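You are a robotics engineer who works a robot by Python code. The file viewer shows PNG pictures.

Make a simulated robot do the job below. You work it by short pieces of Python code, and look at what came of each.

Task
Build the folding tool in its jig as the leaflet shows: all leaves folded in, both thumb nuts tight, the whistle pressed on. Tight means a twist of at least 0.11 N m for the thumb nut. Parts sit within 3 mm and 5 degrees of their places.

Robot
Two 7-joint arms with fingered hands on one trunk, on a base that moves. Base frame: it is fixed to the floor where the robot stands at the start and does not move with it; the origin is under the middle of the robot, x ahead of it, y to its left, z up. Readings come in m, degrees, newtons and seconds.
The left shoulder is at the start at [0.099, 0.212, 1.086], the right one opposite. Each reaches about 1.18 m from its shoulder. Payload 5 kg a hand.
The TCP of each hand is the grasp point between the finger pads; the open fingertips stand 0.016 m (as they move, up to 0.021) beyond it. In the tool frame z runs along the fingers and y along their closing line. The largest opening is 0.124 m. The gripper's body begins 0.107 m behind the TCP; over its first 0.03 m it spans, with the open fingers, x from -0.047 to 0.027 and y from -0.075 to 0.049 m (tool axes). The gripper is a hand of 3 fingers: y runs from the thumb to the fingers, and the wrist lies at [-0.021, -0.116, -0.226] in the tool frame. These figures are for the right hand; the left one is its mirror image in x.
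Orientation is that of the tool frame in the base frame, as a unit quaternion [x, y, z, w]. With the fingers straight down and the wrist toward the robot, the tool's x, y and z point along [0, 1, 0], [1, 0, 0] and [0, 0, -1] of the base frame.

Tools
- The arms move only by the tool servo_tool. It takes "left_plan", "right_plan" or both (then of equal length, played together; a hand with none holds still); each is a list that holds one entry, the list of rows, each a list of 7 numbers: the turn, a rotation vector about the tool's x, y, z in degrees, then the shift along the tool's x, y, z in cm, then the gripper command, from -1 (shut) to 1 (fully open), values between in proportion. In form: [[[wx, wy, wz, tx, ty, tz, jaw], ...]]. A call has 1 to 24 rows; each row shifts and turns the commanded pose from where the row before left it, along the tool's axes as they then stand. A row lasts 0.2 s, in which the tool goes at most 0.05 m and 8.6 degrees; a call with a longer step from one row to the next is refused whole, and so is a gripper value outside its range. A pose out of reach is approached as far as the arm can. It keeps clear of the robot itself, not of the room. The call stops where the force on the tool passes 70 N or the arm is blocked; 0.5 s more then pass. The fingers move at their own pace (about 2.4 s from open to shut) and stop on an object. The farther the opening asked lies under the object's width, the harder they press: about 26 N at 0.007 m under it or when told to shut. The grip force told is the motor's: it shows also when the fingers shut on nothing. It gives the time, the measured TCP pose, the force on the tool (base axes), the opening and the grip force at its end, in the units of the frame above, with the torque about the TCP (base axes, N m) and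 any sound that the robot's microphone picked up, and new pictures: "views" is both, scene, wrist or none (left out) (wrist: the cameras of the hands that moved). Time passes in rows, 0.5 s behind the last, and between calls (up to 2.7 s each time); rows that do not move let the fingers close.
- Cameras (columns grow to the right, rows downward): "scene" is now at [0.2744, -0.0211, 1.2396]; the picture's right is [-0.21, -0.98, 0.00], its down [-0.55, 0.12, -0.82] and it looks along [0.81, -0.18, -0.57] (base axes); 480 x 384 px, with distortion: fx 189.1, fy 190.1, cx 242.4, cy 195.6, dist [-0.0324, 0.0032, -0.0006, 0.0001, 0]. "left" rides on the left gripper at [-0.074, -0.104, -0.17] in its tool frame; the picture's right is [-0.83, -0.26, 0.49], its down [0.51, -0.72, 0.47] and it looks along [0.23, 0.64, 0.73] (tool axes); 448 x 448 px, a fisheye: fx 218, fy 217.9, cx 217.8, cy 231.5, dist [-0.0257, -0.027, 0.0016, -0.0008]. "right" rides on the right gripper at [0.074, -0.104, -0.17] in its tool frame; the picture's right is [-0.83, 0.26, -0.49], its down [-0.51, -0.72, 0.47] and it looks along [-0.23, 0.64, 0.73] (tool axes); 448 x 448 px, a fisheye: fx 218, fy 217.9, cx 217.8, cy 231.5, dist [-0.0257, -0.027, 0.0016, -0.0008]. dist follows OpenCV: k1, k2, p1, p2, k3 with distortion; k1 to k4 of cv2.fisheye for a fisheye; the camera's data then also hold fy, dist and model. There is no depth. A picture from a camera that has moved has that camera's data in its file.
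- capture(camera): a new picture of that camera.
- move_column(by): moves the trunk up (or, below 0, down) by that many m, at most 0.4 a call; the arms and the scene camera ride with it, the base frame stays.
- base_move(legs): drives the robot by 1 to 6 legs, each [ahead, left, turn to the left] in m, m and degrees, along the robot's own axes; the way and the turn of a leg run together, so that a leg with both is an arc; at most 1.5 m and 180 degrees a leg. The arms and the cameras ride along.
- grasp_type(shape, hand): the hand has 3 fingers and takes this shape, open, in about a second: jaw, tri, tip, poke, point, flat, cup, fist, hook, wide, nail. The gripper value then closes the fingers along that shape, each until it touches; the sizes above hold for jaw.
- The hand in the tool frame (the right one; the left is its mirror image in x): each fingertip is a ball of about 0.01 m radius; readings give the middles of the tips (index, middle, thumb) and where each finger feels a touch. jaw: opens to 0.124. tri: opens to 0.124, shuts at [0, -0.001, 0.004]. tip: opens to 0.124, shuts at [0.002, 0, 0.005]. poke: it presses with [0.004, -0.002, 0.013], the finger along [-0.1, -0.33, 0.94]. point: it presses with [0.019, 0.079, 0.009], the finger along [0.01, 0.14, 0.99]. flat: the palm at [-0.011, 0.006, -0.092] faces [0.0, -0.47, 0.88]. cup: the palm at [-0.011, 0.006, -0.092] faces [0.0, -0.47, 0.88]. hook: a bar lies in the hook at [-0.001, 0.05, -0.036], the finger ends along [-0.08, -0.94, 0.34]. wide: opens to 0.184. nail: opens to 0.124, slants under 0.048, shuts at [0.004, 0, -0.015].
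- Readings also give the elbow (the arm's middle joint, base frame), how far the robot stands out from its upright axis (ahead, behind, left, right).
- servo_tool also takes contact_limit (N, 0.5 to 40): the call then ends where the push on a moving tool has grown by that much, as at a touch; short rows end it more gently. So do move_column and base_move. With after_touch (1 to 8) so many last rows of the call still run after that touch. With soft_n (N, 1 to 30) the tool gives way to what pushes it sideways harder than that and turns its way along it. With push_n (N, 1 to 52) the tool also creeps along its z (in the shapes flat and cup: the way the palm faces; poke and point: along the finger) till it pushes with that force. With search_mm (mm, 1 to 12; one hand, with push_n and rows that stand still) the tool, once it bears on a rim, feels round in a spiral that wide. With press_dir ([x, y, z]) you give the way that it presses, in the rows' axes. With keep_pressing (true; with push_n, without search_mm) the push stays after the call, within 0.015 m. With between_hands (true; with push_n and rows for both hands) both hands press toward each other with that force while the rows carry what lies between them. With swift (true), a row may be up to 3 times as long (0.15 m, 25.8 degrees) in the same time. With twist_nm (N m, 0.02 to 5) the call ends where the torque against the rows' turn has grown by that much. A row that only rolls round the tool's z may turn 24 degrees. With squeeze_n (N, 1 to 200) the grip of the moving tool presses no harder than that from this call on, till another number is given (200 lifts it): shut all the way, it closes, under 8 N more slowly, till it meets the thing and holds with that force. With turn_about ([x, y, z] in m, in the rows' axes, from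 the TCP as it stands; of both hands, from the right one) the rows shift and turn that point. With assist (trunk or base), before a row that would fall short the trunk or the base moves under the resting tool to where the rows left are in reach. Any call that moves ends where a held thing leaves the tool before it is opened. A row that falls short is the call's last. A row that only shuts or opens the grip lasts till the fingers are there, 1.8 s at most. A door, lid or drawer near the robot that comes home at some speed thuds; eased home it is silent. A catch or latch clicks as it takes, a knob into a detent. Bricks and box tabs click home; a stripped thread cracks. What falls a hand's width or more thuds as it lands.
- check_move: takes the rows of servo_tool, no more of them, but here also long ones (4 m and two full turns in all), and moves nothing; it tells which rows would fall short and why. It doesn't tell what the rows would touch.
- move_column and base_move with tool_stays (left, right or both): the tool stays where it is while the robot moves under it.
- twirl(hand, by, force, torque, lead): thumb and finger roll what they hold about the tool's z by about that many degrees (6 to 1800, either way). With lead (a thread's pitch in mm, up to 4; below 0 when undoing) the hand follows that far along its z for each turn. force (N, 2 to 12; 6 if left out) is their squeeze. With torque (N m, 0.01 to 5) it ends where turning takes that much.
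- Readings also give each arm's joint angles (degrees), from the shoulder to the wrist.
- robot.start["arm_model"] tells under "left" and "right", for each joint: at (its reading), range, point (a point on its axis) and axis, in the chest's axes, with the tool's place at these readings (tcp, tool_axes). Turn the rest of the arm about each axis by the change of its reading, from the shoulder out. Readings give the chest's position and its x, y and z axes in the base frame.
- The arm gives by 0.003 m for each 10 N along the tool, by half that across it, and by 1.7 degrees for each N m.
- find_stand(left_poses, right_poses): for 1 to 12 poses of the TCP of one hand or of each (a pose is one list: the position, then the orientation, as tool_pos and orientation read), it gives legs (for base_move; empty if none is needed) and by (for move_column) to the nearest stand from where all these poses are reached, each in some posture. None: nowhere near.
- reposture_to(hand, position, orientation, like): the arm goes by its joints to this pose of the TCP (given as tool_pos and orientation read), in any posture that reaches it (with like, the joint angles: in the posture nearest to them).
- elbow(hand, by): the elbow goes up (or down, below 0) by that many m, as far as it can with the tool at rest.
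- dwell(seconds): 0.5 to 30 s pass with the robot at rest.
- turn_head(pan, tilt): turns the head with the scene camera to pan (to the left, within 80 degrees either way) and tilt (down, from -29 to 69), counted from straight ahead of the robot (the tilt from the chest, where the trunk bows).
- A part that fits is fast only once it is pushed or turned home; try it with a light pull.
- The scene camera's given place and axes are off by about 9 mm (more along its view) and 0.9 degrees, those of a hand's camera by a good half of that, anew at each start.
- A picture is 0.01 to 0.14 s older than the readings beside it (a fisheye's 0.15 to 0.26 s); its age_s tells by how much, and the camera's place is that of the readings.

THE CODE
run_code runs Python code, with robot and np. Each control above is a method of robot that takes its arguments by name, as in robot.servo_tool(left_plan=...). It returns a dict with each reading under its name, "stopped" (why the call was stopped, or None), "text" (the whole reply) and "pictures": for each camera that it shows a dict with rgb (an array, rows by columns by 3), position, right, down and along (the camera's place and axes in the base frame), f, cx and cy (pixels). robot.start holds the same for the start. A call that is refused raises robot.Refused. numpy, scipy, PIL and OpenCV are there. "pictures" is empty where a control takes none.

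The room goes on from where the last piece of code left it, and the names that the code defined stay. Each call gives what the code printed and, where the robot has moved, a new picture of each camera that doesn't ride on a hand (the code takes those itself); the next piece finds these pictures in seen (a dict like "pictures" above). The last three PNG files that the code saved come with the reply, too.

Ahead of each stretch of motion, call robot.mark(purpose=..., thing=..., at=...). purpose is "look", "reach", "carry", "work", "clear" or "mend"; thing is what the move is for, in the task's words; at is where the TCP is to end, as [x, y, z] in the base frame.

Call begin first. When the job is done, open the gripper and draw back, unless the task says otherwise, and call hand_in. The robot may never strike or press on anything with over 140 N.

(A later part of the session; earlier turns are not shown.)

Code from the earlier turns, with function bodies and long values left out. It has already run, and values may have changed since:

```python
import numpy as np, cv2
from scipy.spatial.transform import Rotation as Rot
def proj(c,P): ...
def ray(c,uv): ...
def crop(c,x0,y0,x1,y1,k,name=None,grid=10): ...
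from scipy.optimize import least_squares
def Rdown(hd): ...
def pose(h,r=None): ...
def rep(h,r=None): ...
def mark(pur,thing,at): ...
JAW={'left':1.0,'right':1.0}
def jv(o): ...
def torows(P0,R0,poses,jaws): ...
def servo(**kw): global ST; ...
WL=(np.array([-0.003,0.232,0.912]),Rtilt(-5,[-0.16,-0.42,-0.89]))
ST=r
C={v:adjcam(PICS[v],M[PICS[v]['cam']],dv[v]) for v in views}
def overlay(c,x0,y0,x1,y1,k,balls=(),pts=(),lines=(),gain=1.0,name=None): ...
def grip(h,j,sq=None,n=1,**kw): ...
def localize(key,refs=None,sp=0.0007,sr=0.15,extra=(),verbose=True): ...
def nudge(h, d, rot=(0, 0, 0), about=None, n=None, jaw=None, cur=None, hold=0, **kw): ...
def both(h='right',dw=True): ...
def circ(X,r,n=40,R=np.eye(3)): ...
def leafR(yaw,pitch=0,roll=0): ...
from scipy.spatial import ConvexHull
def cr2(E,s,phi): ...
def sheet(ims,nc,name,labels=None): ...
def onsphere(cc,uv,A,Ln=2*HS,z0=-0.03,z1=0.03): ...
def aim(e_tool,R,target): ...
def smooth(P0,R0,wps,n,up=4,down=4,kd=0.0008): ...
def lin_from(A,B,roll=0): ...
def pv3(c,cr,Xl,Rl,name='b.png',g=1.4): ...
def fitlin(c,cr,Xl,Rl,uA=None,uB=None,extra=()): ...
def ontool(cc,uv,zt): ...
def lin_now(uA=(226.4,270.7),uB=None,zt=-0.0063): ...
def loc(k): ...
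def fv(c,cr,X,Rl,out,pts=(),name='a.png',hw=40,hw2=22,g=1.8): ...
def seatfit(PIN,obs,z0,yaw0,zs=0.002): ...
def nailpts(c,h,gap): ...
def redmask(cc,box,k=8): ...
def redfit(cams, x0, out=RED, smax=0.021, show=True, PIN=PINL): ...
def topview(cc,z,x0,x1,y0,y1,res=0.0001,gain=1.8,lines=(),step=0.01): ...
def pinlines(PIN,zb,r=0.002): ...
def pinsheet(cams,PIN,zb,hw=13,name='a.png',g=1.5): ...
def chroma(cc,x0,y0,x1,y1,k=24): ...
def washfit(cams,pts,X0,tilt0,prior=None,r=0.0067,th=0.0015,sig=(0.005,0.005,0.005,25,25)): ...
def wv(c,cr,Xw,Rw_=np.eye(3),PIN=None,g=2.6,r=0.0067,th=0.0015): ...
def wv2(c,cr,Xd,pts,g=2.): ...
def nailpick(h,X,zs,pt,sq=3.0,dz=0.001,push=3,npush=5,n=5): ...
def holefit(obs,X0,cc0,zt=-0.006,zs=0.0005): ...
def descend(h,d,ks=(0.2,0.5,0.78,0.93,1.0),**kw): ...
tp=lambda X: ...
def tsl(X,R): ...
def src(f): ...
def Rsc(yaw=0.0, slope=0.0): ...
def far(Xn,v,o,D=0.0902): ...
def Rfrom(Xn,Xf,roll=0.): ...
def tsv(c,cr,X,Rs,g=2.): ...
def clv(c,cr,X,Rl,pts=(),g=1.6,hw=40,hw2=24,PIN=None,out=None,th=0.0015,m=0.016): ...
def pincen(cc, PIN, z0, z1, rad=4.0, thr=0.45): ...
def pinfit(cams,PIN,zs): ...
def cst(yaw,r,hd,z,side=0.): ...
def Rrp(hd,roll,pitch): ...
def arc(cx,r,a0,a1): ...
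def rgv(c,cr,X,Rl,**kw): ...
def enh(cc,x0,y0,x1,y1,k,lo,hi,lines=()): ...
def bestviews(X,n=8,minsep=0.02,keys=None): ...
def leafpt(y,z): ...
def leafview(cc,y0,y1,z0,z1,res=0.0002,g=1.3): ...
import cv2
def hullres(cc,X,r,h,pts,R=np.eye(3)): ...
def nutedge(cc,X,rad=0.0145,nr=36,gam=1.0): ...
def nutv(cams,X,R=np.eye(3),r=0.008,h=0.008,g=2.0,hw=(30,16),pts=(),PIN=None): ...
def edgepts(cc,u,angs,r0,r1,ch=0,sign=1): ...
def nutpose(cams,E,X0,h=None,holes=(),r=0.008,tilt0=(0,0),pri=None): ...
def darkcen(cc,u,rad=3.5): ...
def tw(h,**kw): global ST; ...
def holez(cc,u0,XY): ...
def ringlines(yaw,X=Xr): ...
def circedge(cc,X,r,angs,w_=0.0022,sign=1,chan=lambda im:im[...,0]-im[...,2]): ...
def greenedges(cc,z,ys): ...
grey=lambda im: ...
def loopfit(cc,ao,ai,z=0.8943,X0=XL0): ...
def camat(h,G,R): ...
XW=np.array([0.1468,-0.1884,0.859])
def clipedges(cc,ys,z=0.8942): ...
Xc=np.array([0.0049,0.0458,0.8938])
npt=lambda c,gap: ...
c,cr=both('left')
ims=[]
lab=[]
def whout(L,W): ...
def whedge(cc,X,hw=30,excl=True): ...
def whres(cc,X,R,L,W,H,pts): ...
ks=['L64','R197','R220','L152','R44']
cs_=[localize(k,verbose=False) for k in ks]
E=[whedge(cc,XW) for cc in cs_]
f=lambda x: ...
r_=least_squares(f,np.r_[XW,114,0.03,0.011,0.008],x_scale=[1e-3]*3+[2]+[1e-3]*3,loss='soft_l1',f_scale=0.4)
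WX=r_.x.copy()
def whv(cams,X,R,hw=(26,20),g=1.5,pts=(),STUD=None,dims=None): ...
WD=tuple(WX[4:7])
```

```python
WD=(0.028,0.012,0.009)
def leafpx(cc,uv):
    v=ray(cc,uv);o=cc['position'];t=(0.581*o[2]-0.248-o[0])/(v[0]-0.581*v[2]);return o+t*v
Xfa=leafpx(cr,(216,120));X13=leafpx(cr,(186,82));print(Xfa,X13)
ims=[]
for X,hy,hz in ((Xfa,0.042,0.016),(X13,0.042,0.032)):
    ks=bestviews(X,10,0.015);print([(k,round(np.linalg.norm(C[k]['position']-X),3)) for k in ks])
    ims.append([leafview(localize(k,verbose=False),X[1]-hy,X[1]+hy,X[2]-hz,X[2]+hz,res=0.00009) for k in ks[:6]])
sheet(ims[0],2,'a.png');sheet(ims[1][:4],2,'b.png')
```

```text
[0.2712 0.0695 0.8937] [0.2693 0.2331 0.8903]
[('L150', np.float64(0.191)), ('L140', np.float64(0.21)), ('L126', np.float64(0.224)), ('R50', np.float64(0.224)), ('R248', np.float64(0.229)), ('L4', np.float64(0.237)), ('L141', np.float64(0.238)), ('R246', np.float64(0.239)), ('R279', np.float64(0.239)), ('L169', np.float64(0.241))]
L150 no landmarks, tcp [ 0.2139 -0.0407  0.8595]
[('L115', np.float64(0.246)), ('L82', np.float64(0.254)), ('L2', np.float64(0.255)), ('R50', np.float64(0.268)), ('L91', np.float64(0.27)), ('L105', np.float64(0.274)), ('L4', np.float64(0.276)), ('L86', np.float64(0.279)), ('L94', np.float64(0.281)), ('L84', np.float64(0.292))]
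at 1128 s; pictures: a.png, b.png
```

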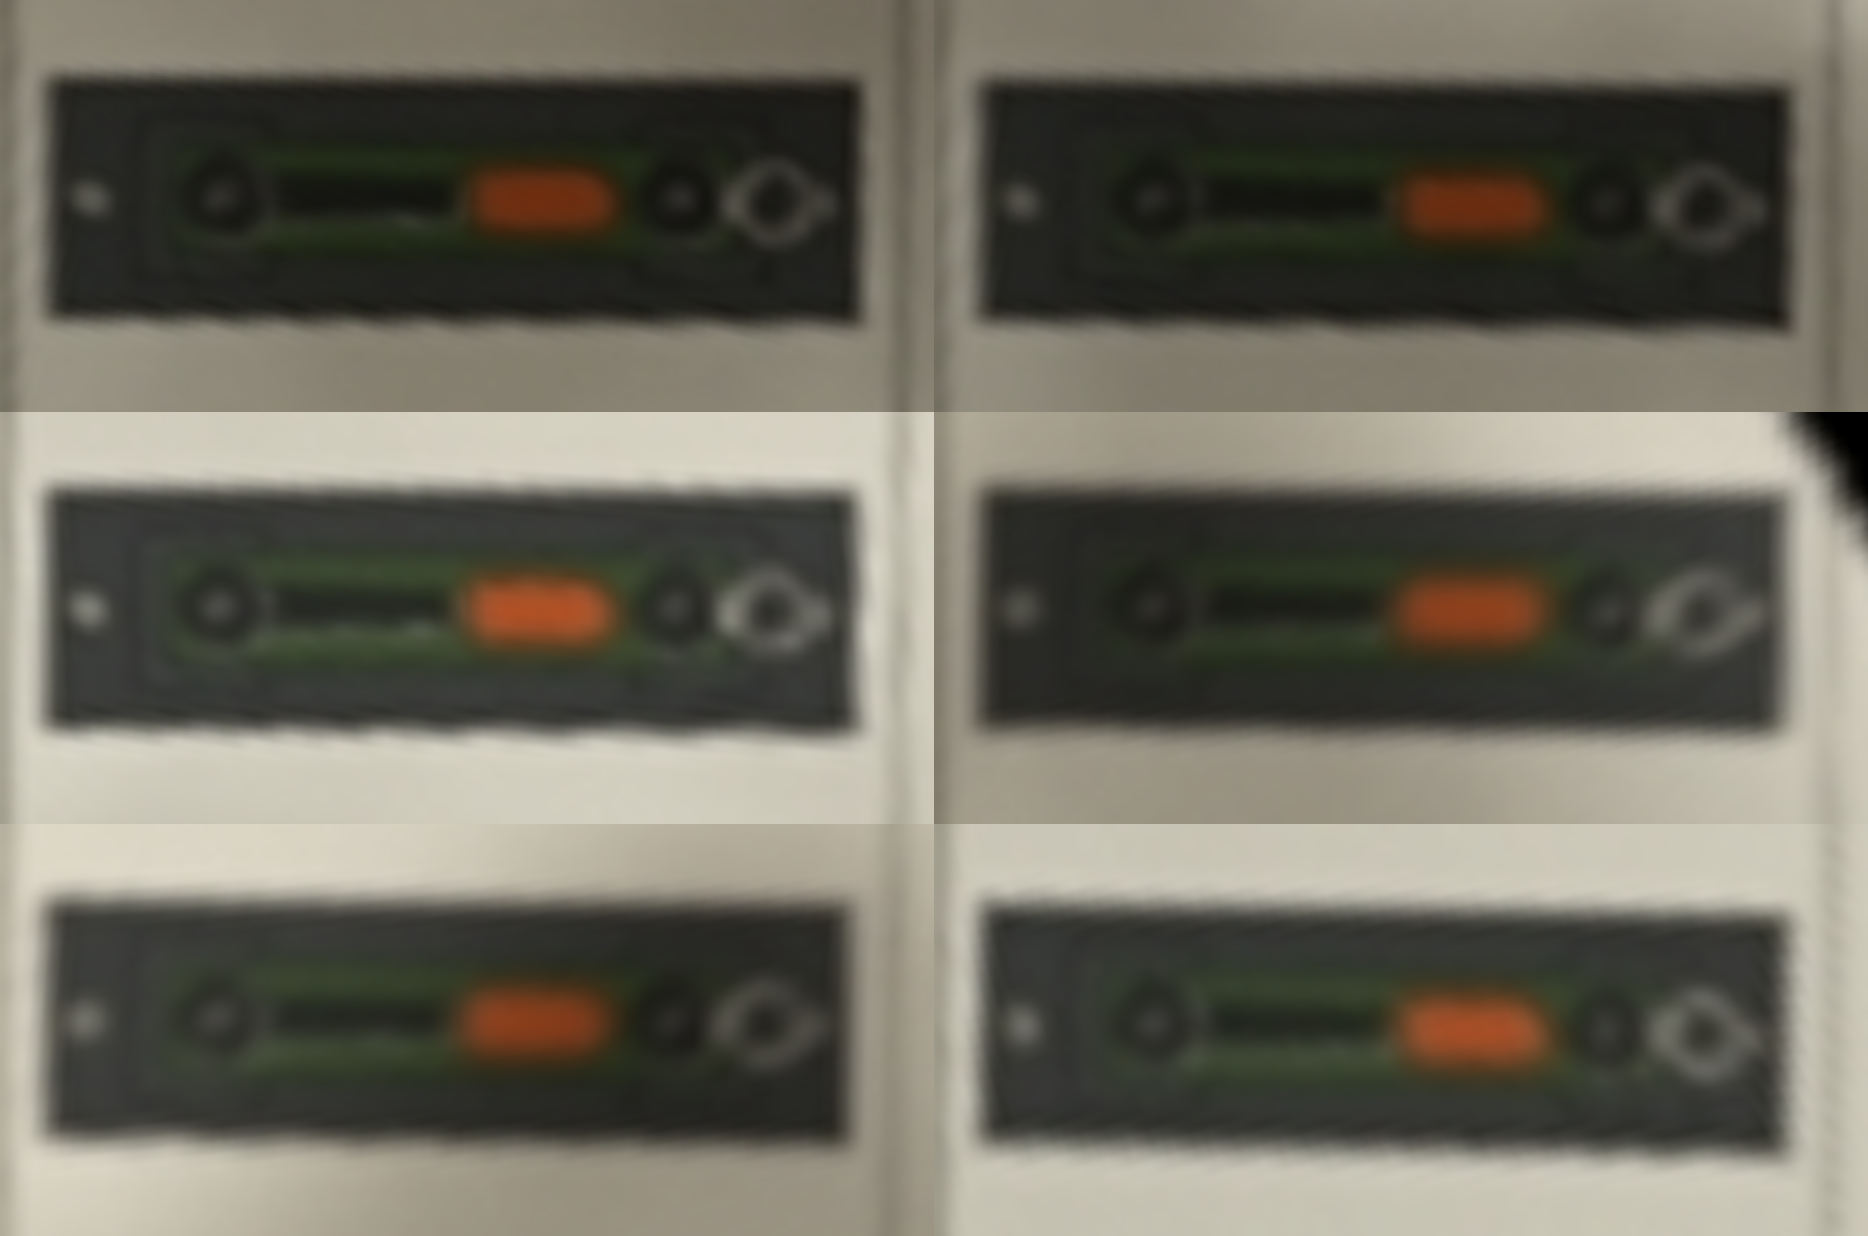

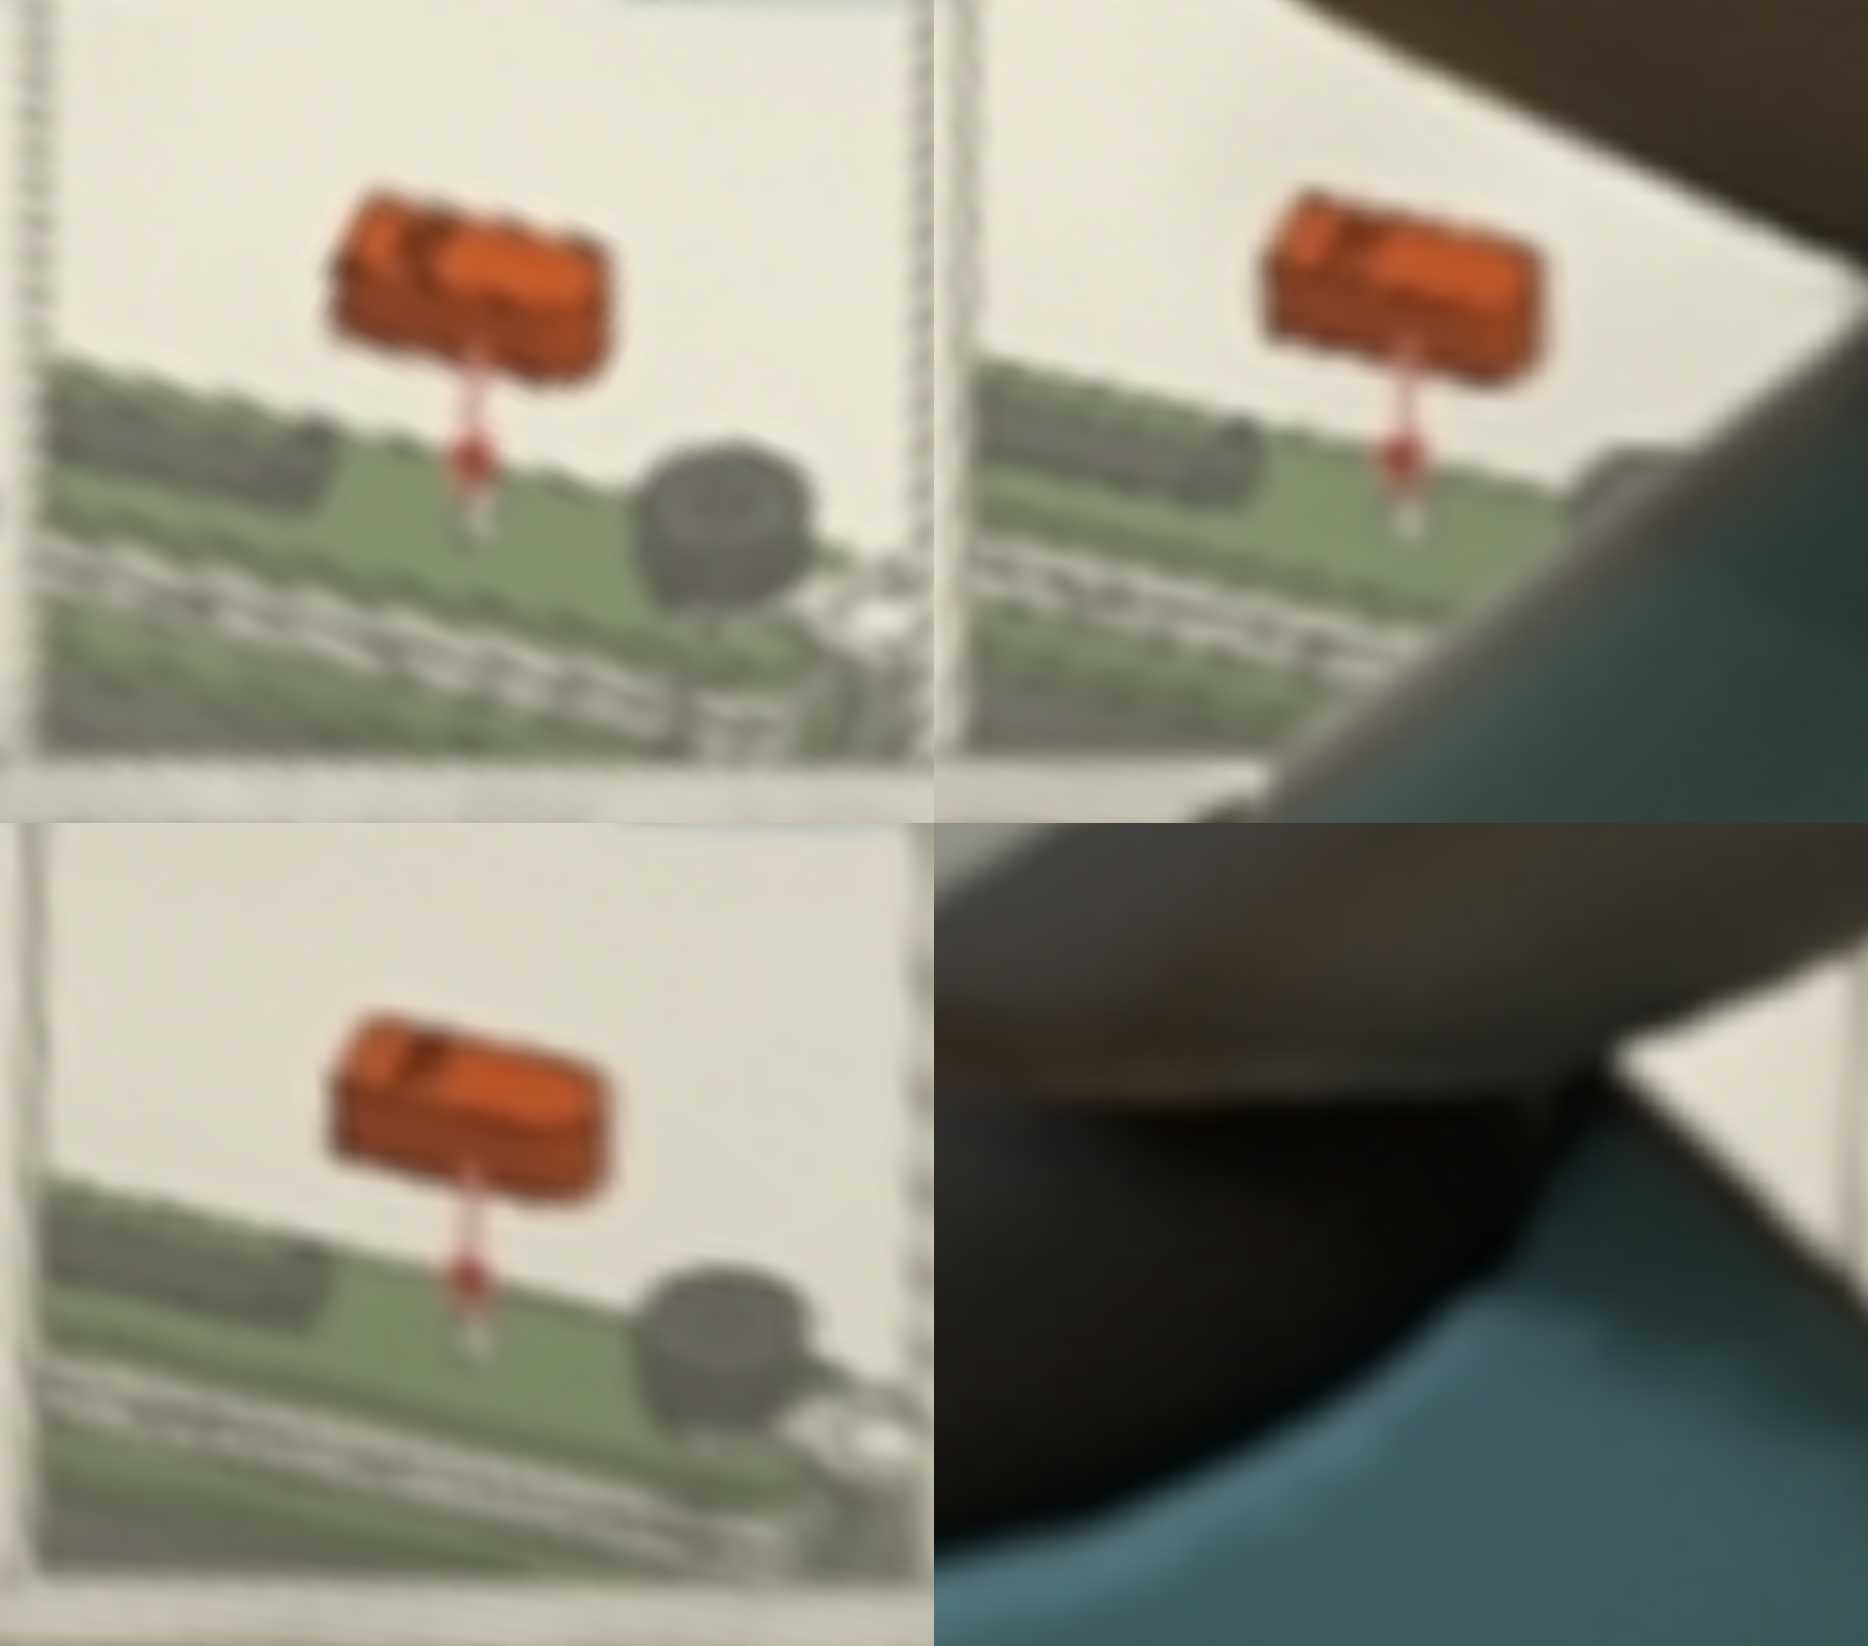

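```python
XW=WX[:3].copy();XW[2]=0.8595
Rg=Rdown(26.1);NW=np.array([0.0043,-0.001,0])
G=XW-Rg@NW;G[2]=0.8625
P0,R0=pose('right');G-=(cr['tcp']-P0)*[1,1,0]
N=14
pr=smooth(P0,R0,[(G+[0,0,0.012],Rg),(G,Rg)],N,4,4,kd=0.0012)
P1,R1=pose('left')
Rm=Rot.from_rotvec(0.3*Rot.from_matrix(WL[1]@R1.T).as_rotvec()).as_matrix()@R1
pl=smooth(P1,R1,[(P1+[-0.001,0,0.024],R1),(np.array([0.002,0.09,0.928]),Rm),WL],N,5,4,kd=0.0012)
JAW['right']=jv(0.023);JAW['left']=jv(0.016)
rr=torows(P0,R0,pr,[JAW['right']]*N);rl=torows(P1,R1,pl,[jv(0.007)]*3+[JAW['left']]*(N-3))
print(robot.check_move(right_plan=[rr],left_plan=[rl])['text']);print(np.round([p[0] for p in pl],4))
```

```text
every row is in reach
left fingertips at the last pose, as now bent (base frame): [[0.727, 0.231, 0.925], [0.732, 0.268, 0.957], [0.704, 0.247, 0.929]]
right fingertips at the last pose, as now bent (base frame): [[0.72, -0.206, 0.878], [0.696, -0.226, 0.92], [0.675, -0.212, 0.88]]
[[ 0.0077  0.0059  0.8944]
 [ 0.0074  0.0059  0.9045]
 [ 0.0063  0.0087  0.9169]
 [ 0.0051  0.0256  0.9223]
 [ 0.0039  0.0486  0.9256]
 [ 0.0026  0.0762  0.9277]
 [ 0.0014  0.1028  0.9279]
 [ 0.0003  0.1287  0.9273]
 [-0.0007  0.155   0.9257]
 [-0.0016  0.181   0.9228]
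 [-0.0022  0.2016  0.9193]
 [-0.0026  0.2168  0.916 ]
 [-0.0029  0.2273  0.9133]
 [-0.003   0.232   0.912 ]]
at 1128 s; pictures: scene
```

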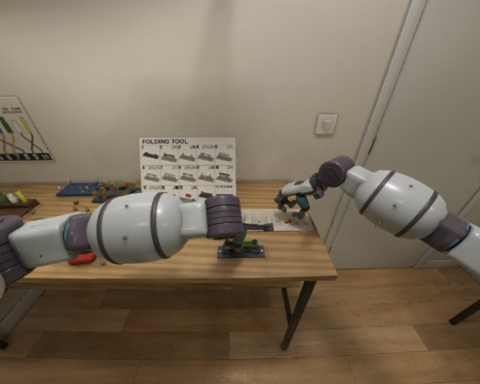

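```python
mark('reach','whistle',G)
r=servo(right_plan=[rr],left_plan=[rl]);rep('right');rep('left')
c,cr=both('right')
print('whistle in tool',((XW-c['tcp'])@c['Rt']).round(4))
whv((c,cr),XW,leafR(116.1),hw=(26,14))
clipedges(cr,[0.03,0.025,0.02,0.015,0.01,0.006]);clipedges(c,[0.03,0.025,0.02,0.015,0.01,0.006])
sheet([topview(cr,0.8943,-0.02,0.03,-0.08,0.07,0.00008,1.7,step=0.005),topview(c,0.8943,-0.02,0.03,-0.08,0.07,0.00008,1.7,step=0.005)],1,'b.png')
```

```text
right t 1130.8 P [ 0.1492 -0.1929  0.8636] hd 26.3 z [-0.004 -0.005 -1.   ] F [-0.   0.1 -0.2] M [ 0.022 -0.002  0.01 ] open 0.0241 g 0.1 q [82.1, 47.8, -57.7, 100.3, 55.6, -62.9, 20.0] stop None
left t 1130.8 P [-0.0017  0.2322  0.9112] hd -6.7 z [-0.162 -0.418 -0.894] F [-0.3 -0.3 -0.4] M [0.019 0.007 0.01 ] open 0.0143 g 0.1 q [93.4, 72.0, -76.2, 119.4, 73.8, -47.6, 52.6] stop None
touch None tips [[0.005, 0.0219, -0.0152], [0.0033, -0.0238, -0.0169]] open 0.0241 meanF [-0.1  0.4 -0.2]
R310 leaf pts 26 rms 0.15 {'jsR': [-0.0, -0.1]} d [0.29 0.49 0.4 ] [ 0.03 -0.01 -0.05] tcp [ 0.149  -0.1922  0.8632]
L310 leaf pts 91 rms 0.09 {'jsL': [-0.2, -0.2]} d [-0.06  0.49 -0.33] [ 0.04 -0.02  0.03] tcp [-0.0014  0.2322  0.9107]
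whistle in tool [ 0.0046 -0.0011  0.0037]
clip mid [4.9 5.4 5.7 6.1 6.2 6.4] w [9.3 9.8 9.4 9.  8.7 7.7] slope deg -3.3
Traceback (most recent call last):
  File "code501", line 6, in <module>
    clipedges(cr,[0.03,0.025,0.02,0.015,0.01,0.006]);clipedges(c,[0.03,0.025,0.02,0.015,0.01,0.006])
                                                     ~~~~~~~~~^^^^^^^^^^^^^^^^^^^^^^^^^^^^^^^^^^^^^^
  File "code493", line 12, in clipedges
    g=np.gradient(v);m=np.argmin(ndi.gaussian_filter1d(v,25));o.append((y,xs[np.argmin(g[:m])],xs[m+np.argmax(g[m:])]))
                                                                             ~~~~~~~~~^^^^^^^
ValueError: attempt to get argmin of an empty sequence
at 1131 s; pictures: scene, a.png
```

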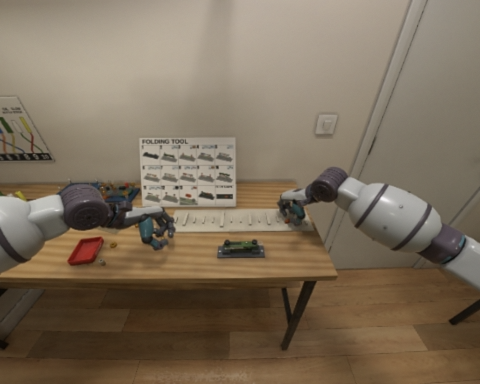

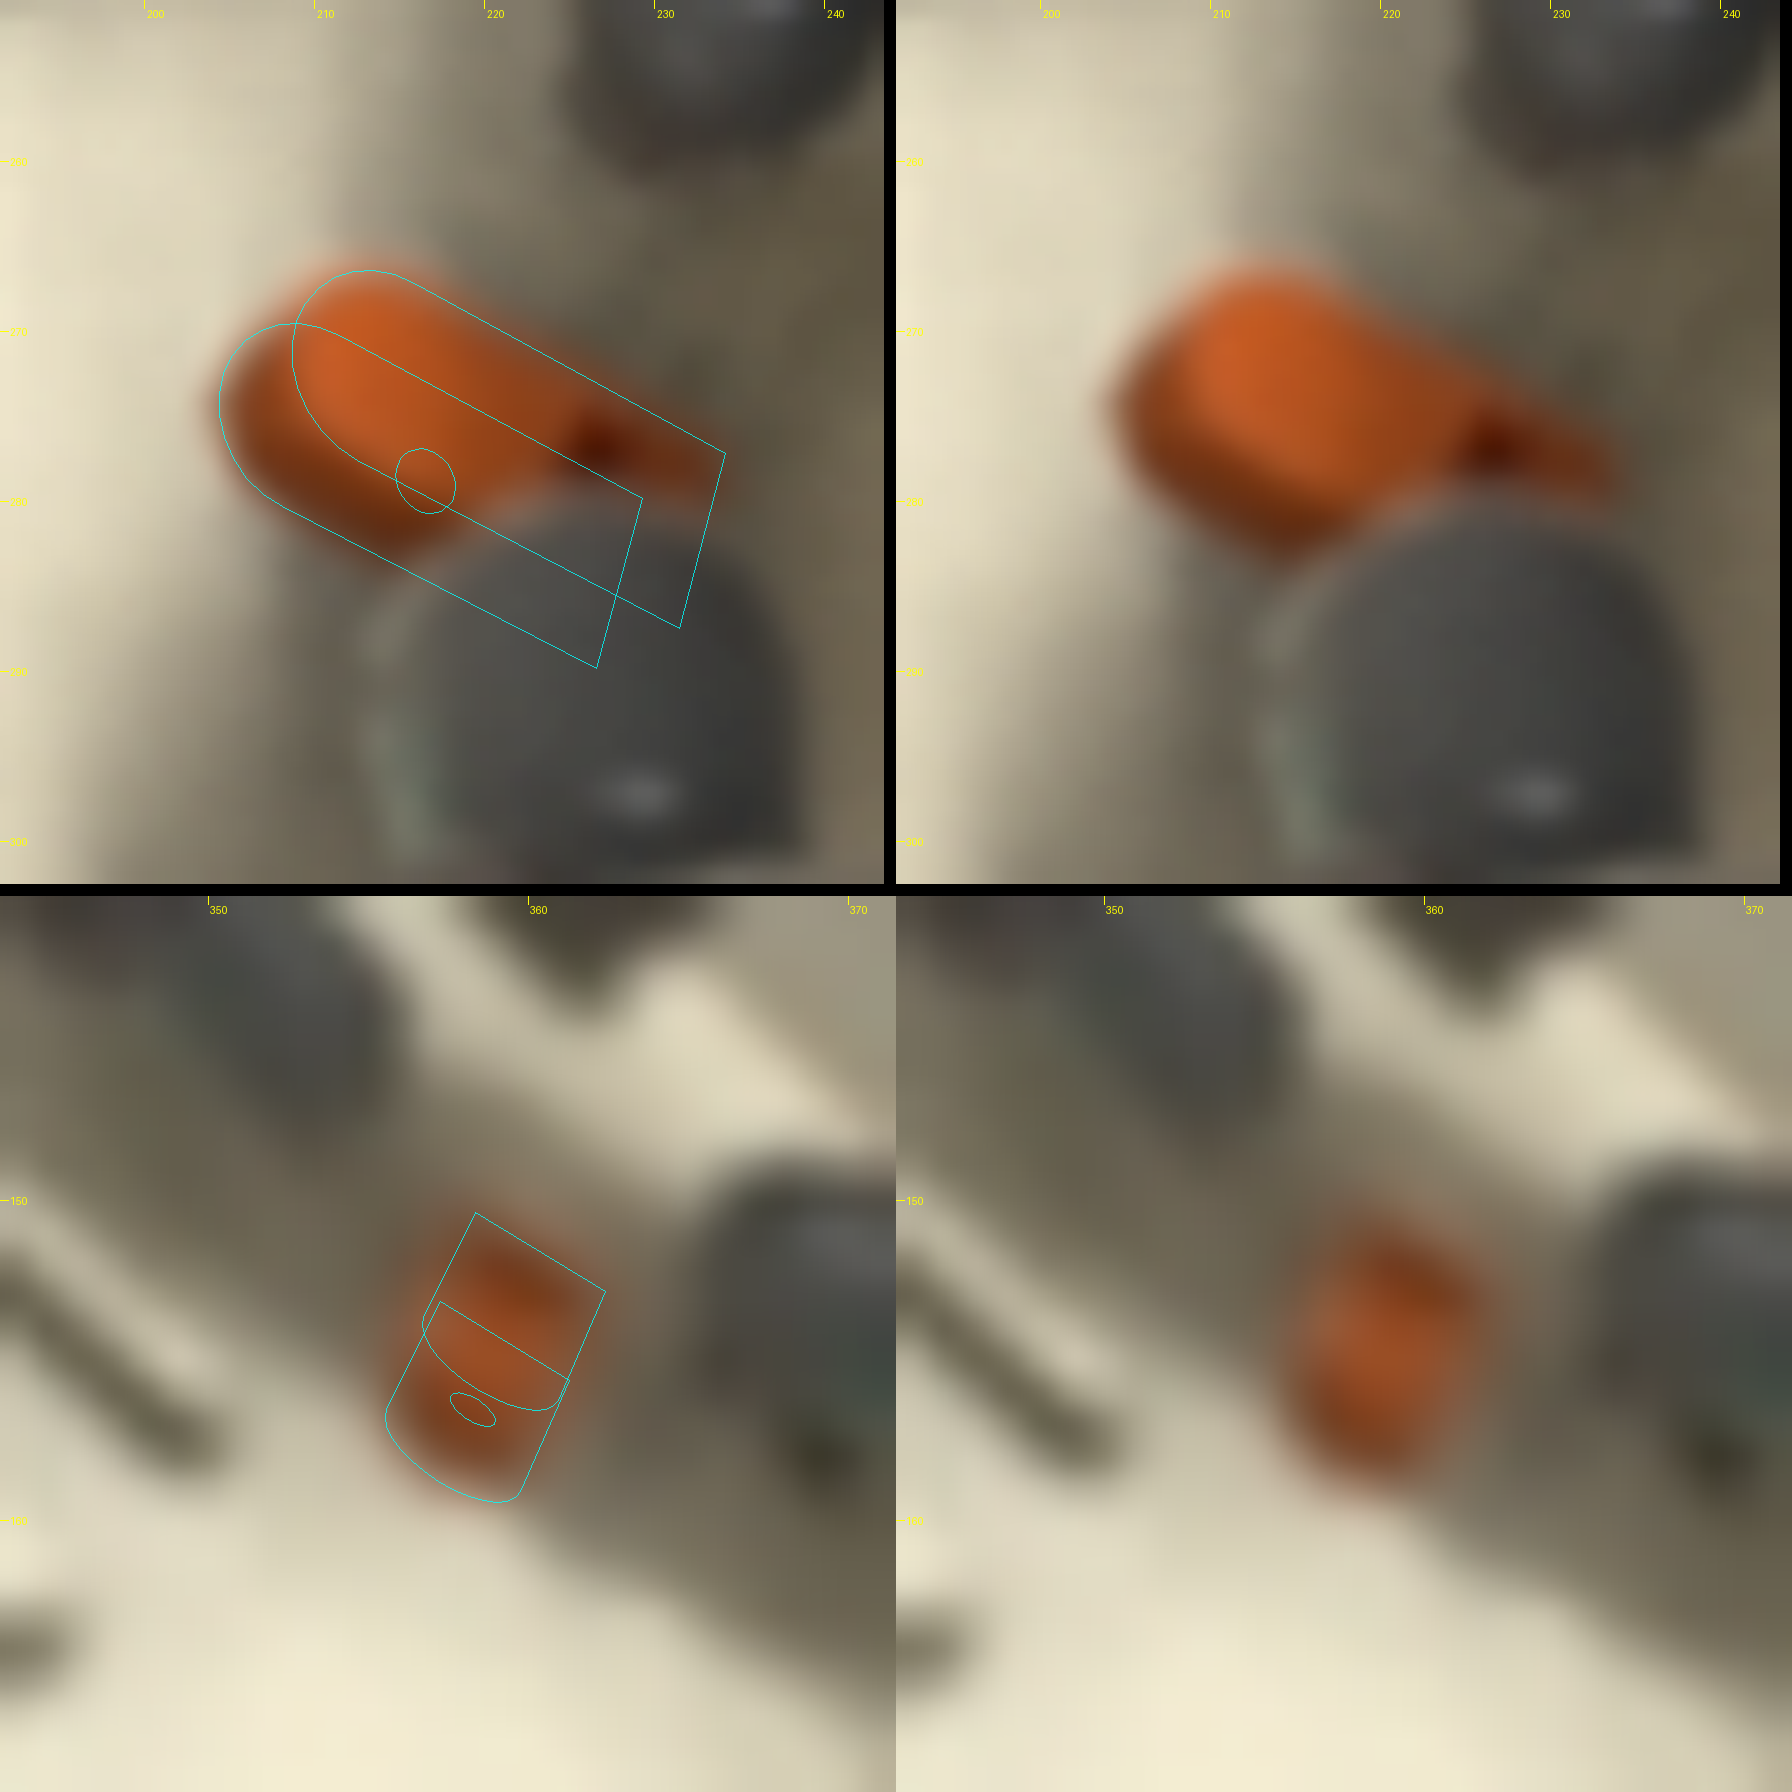

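```python
sheet([topview(cr,0.8943,-0.02,0.03,-0.08,0.07,0.00008,1.7,step=0.005),topview(c,0.8943,-0.02,0.03,-0.08,0.07,0.00008,1.7,step=0.005),topview(localize('L296',verbose=False),0.8943,-0.02,0.03,-0.08,0.07,0.00008,1.7,step=0.005)],1,'b.png')
clipedges(localize('L296',verbose=False),[0.03,0.025,0.02,0.015,0.01,0.006])
print(greenedges(cr,0.893,[0.03,0.02,0.01,0,-0.01,-0.02,-0.03]),greenedges(localize('L296',verbose=False),0.893,[0.03,0.02,0.01,0,-0.01,-0.02,-0.03]))
```

```text
clip mid [3.8 3.7 4.  3.7 3.2 3.6] w [8.2 9.2 9.  7.6 8.7 8.5] slope deg 1.0
[18.  16.1 15.9 16.  15.9 15.8 15.9] [10.  10.  18.1 10.  15.1 15.7 15.5]
at 1131 s; pictures: b.png
```

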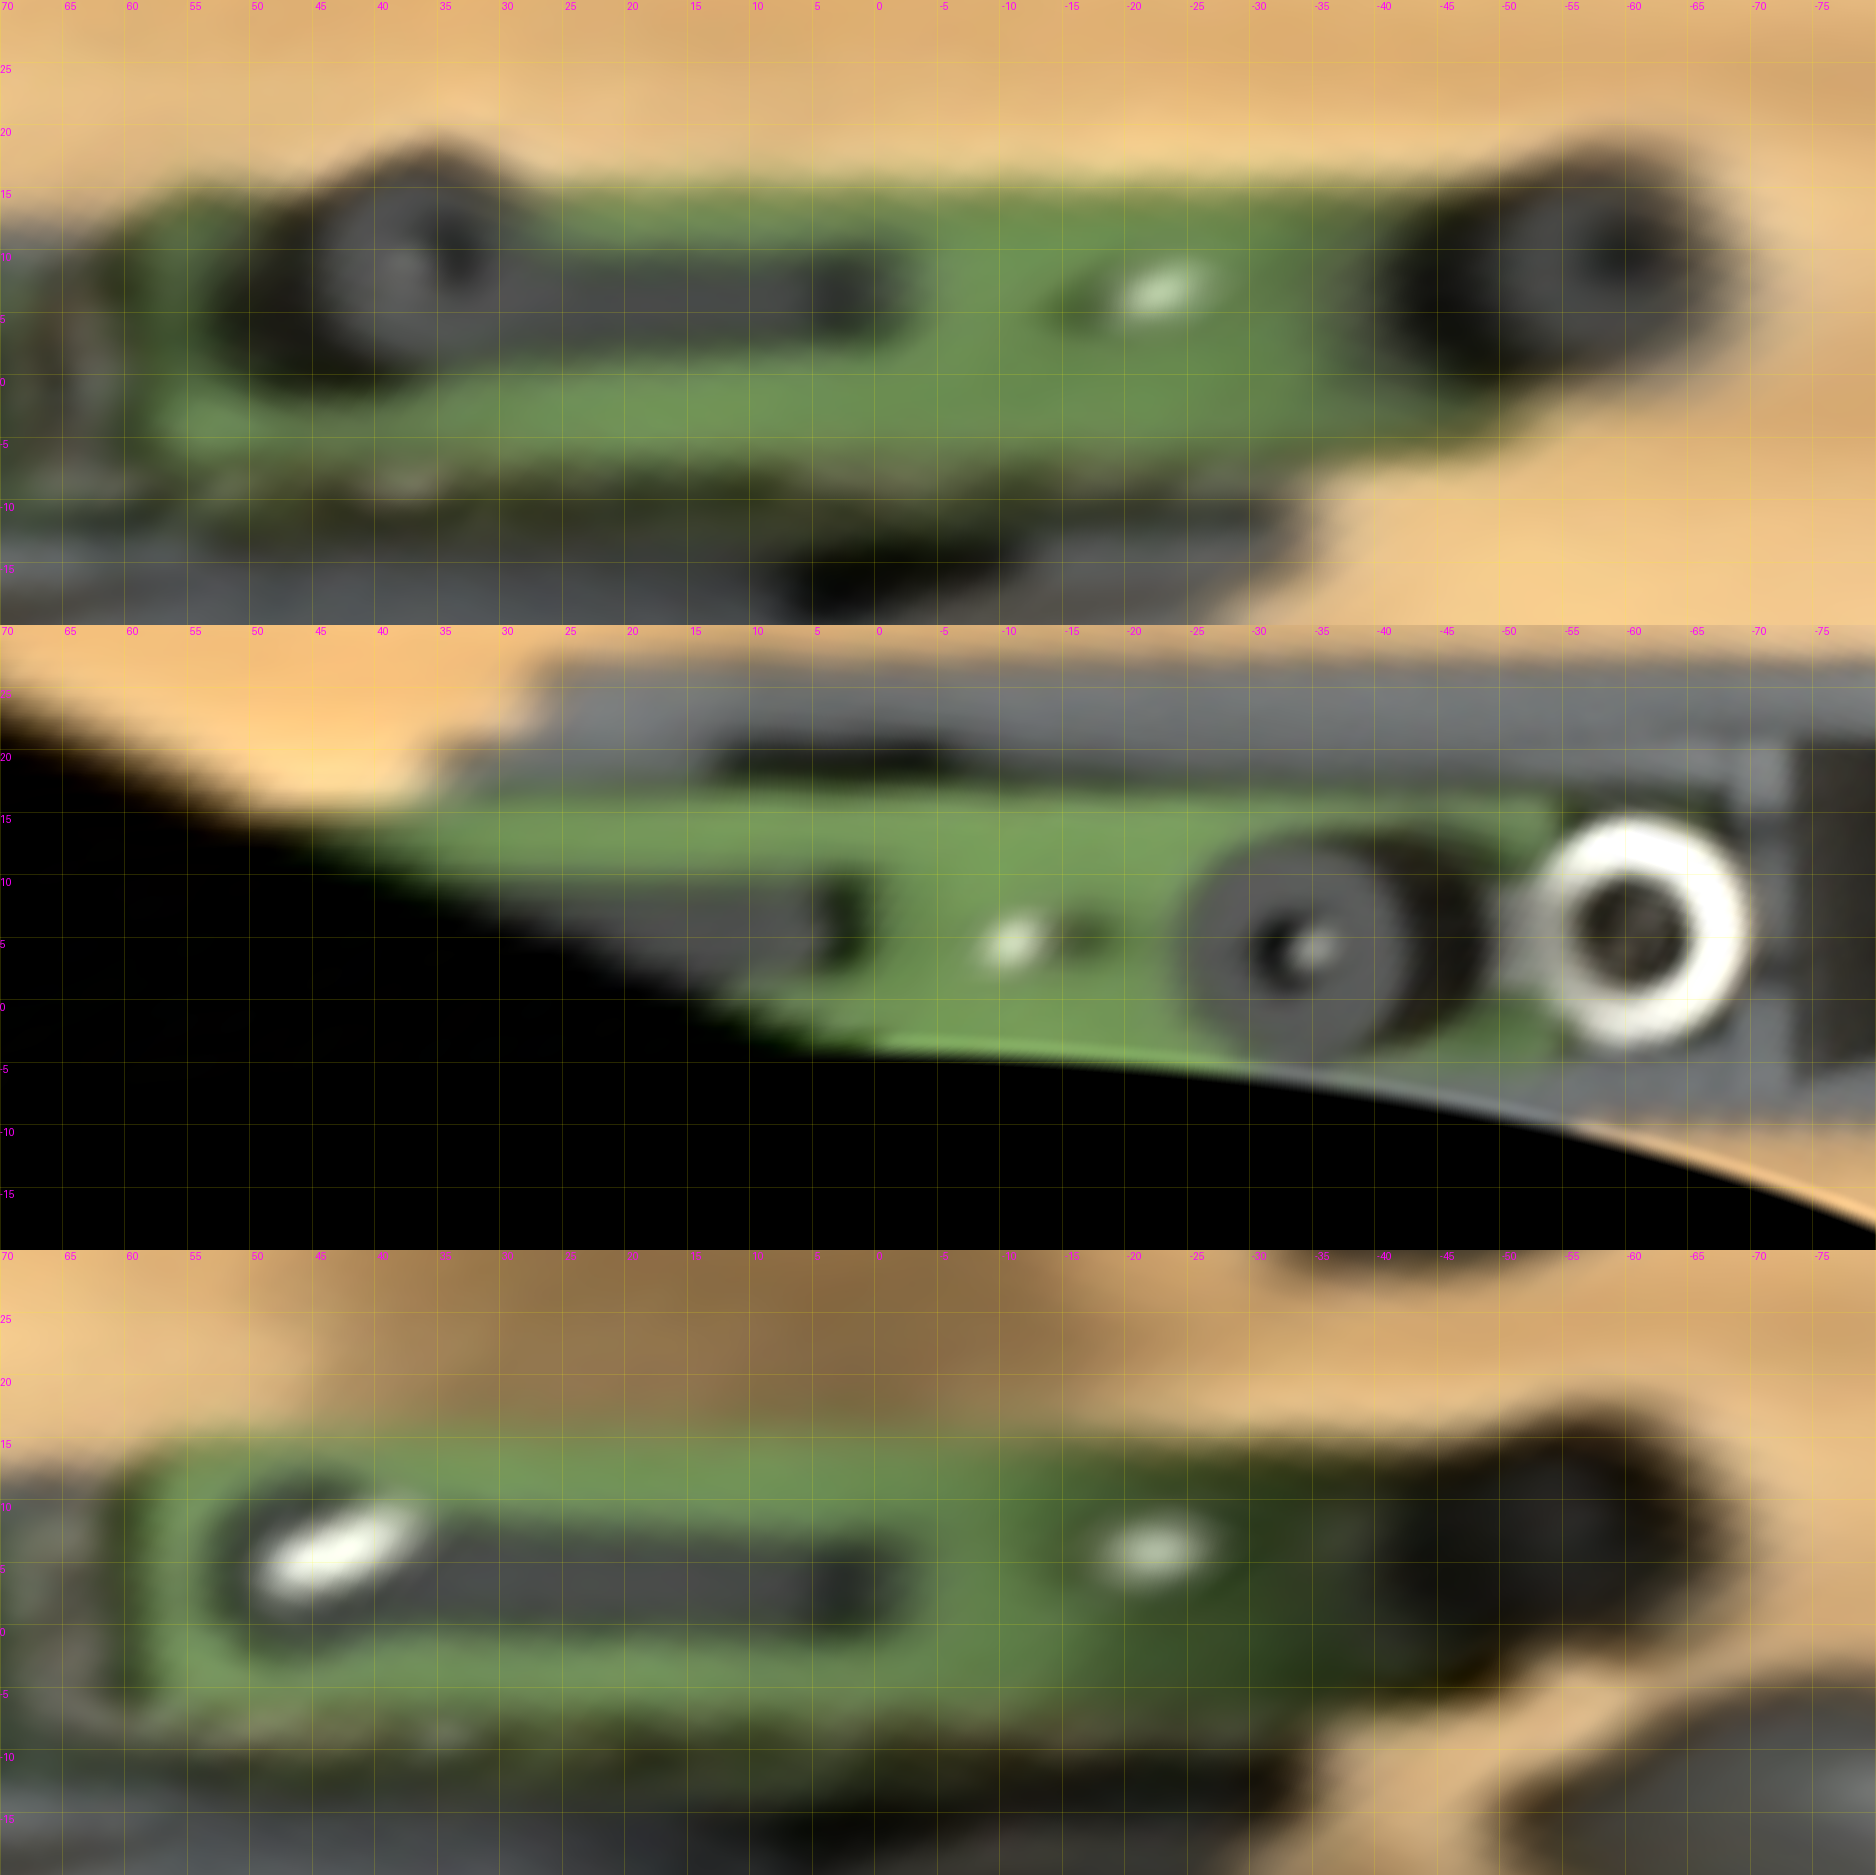

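```python
mark('reach','whistle',pose('right')[0]+[0,0,-0.014])
r=descend('right',[0,0.0002,-0.0118],ks=(0.25,0.6,0.88,1.0),contact_limit=2.5)
r=grip('right',JAW['right'],n=5,push_n=3.2)
c,cr=both('right',dw=False);print('whistle in tool',((XW-c['tcp'])@c['Rt']).round(4))
whv((c,cr),XW,leafR(116.1),hw=(26,14))
```

```text
right t 1132.5 P [ 0.1503 -0.193   0.8511] hd 26.3 z [-0.004 -0.005 -1.   ] F [ 0.6 -0.5 -0.4] M [-0.002 -0.022  0.02 ] open 0.0241 g 0.0 q [81.3, 47.5, -57.9, 99.7, 55.0, -62.0, 19.8] stop None
right t 1133.7 P [ 0.15   -0.1925  0.849 ] hd 26.3 z [ 0.  0. -1.] F [ 0.1 -0.5  3.9] M [ 0.028 -0.043  0.01 ] open 0.0242 g 0.0 q [81.1, 47.4, -57.8, 99.6, 54.8, -61.7, 19.8] stop None
   tips [[0.0045, 0.0212, -0.015], [-0.0134, -0.0041, -0.0561], [0.0033, -0.0238, -0.0169]] ['right_touch: [[0.01, 0.015, -0.0051], -, -]']
touch [[0.01, 0.015, -0.0051], None, None] tips [[0.0045, 0.0212, -0.015], [0.0033, -0.0238, -0.0169]] open 0.0242 meanF [ 0.3 -0.   2.2]
R311 leaf pts 24 rms 0.17 {'jsR': [-0.0, -0.1]} d [0.55 0.92 0.23] [-0.09  0.02 -0.06] tcp [ 0.1503 -0.192   0.8493]
L311 leaf pts 91 rms 0.09 {'jsL': [-0.2, -0.2]} d [-0.02  0.41 -0.36] [-0.01 -0.01  0.07] tcp [-0.0015  0.2321  0.9108]
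whistle in tool [ 0.005  -0.0024 -0.0102]
at 1134 s; pictures: scene, a.png
```

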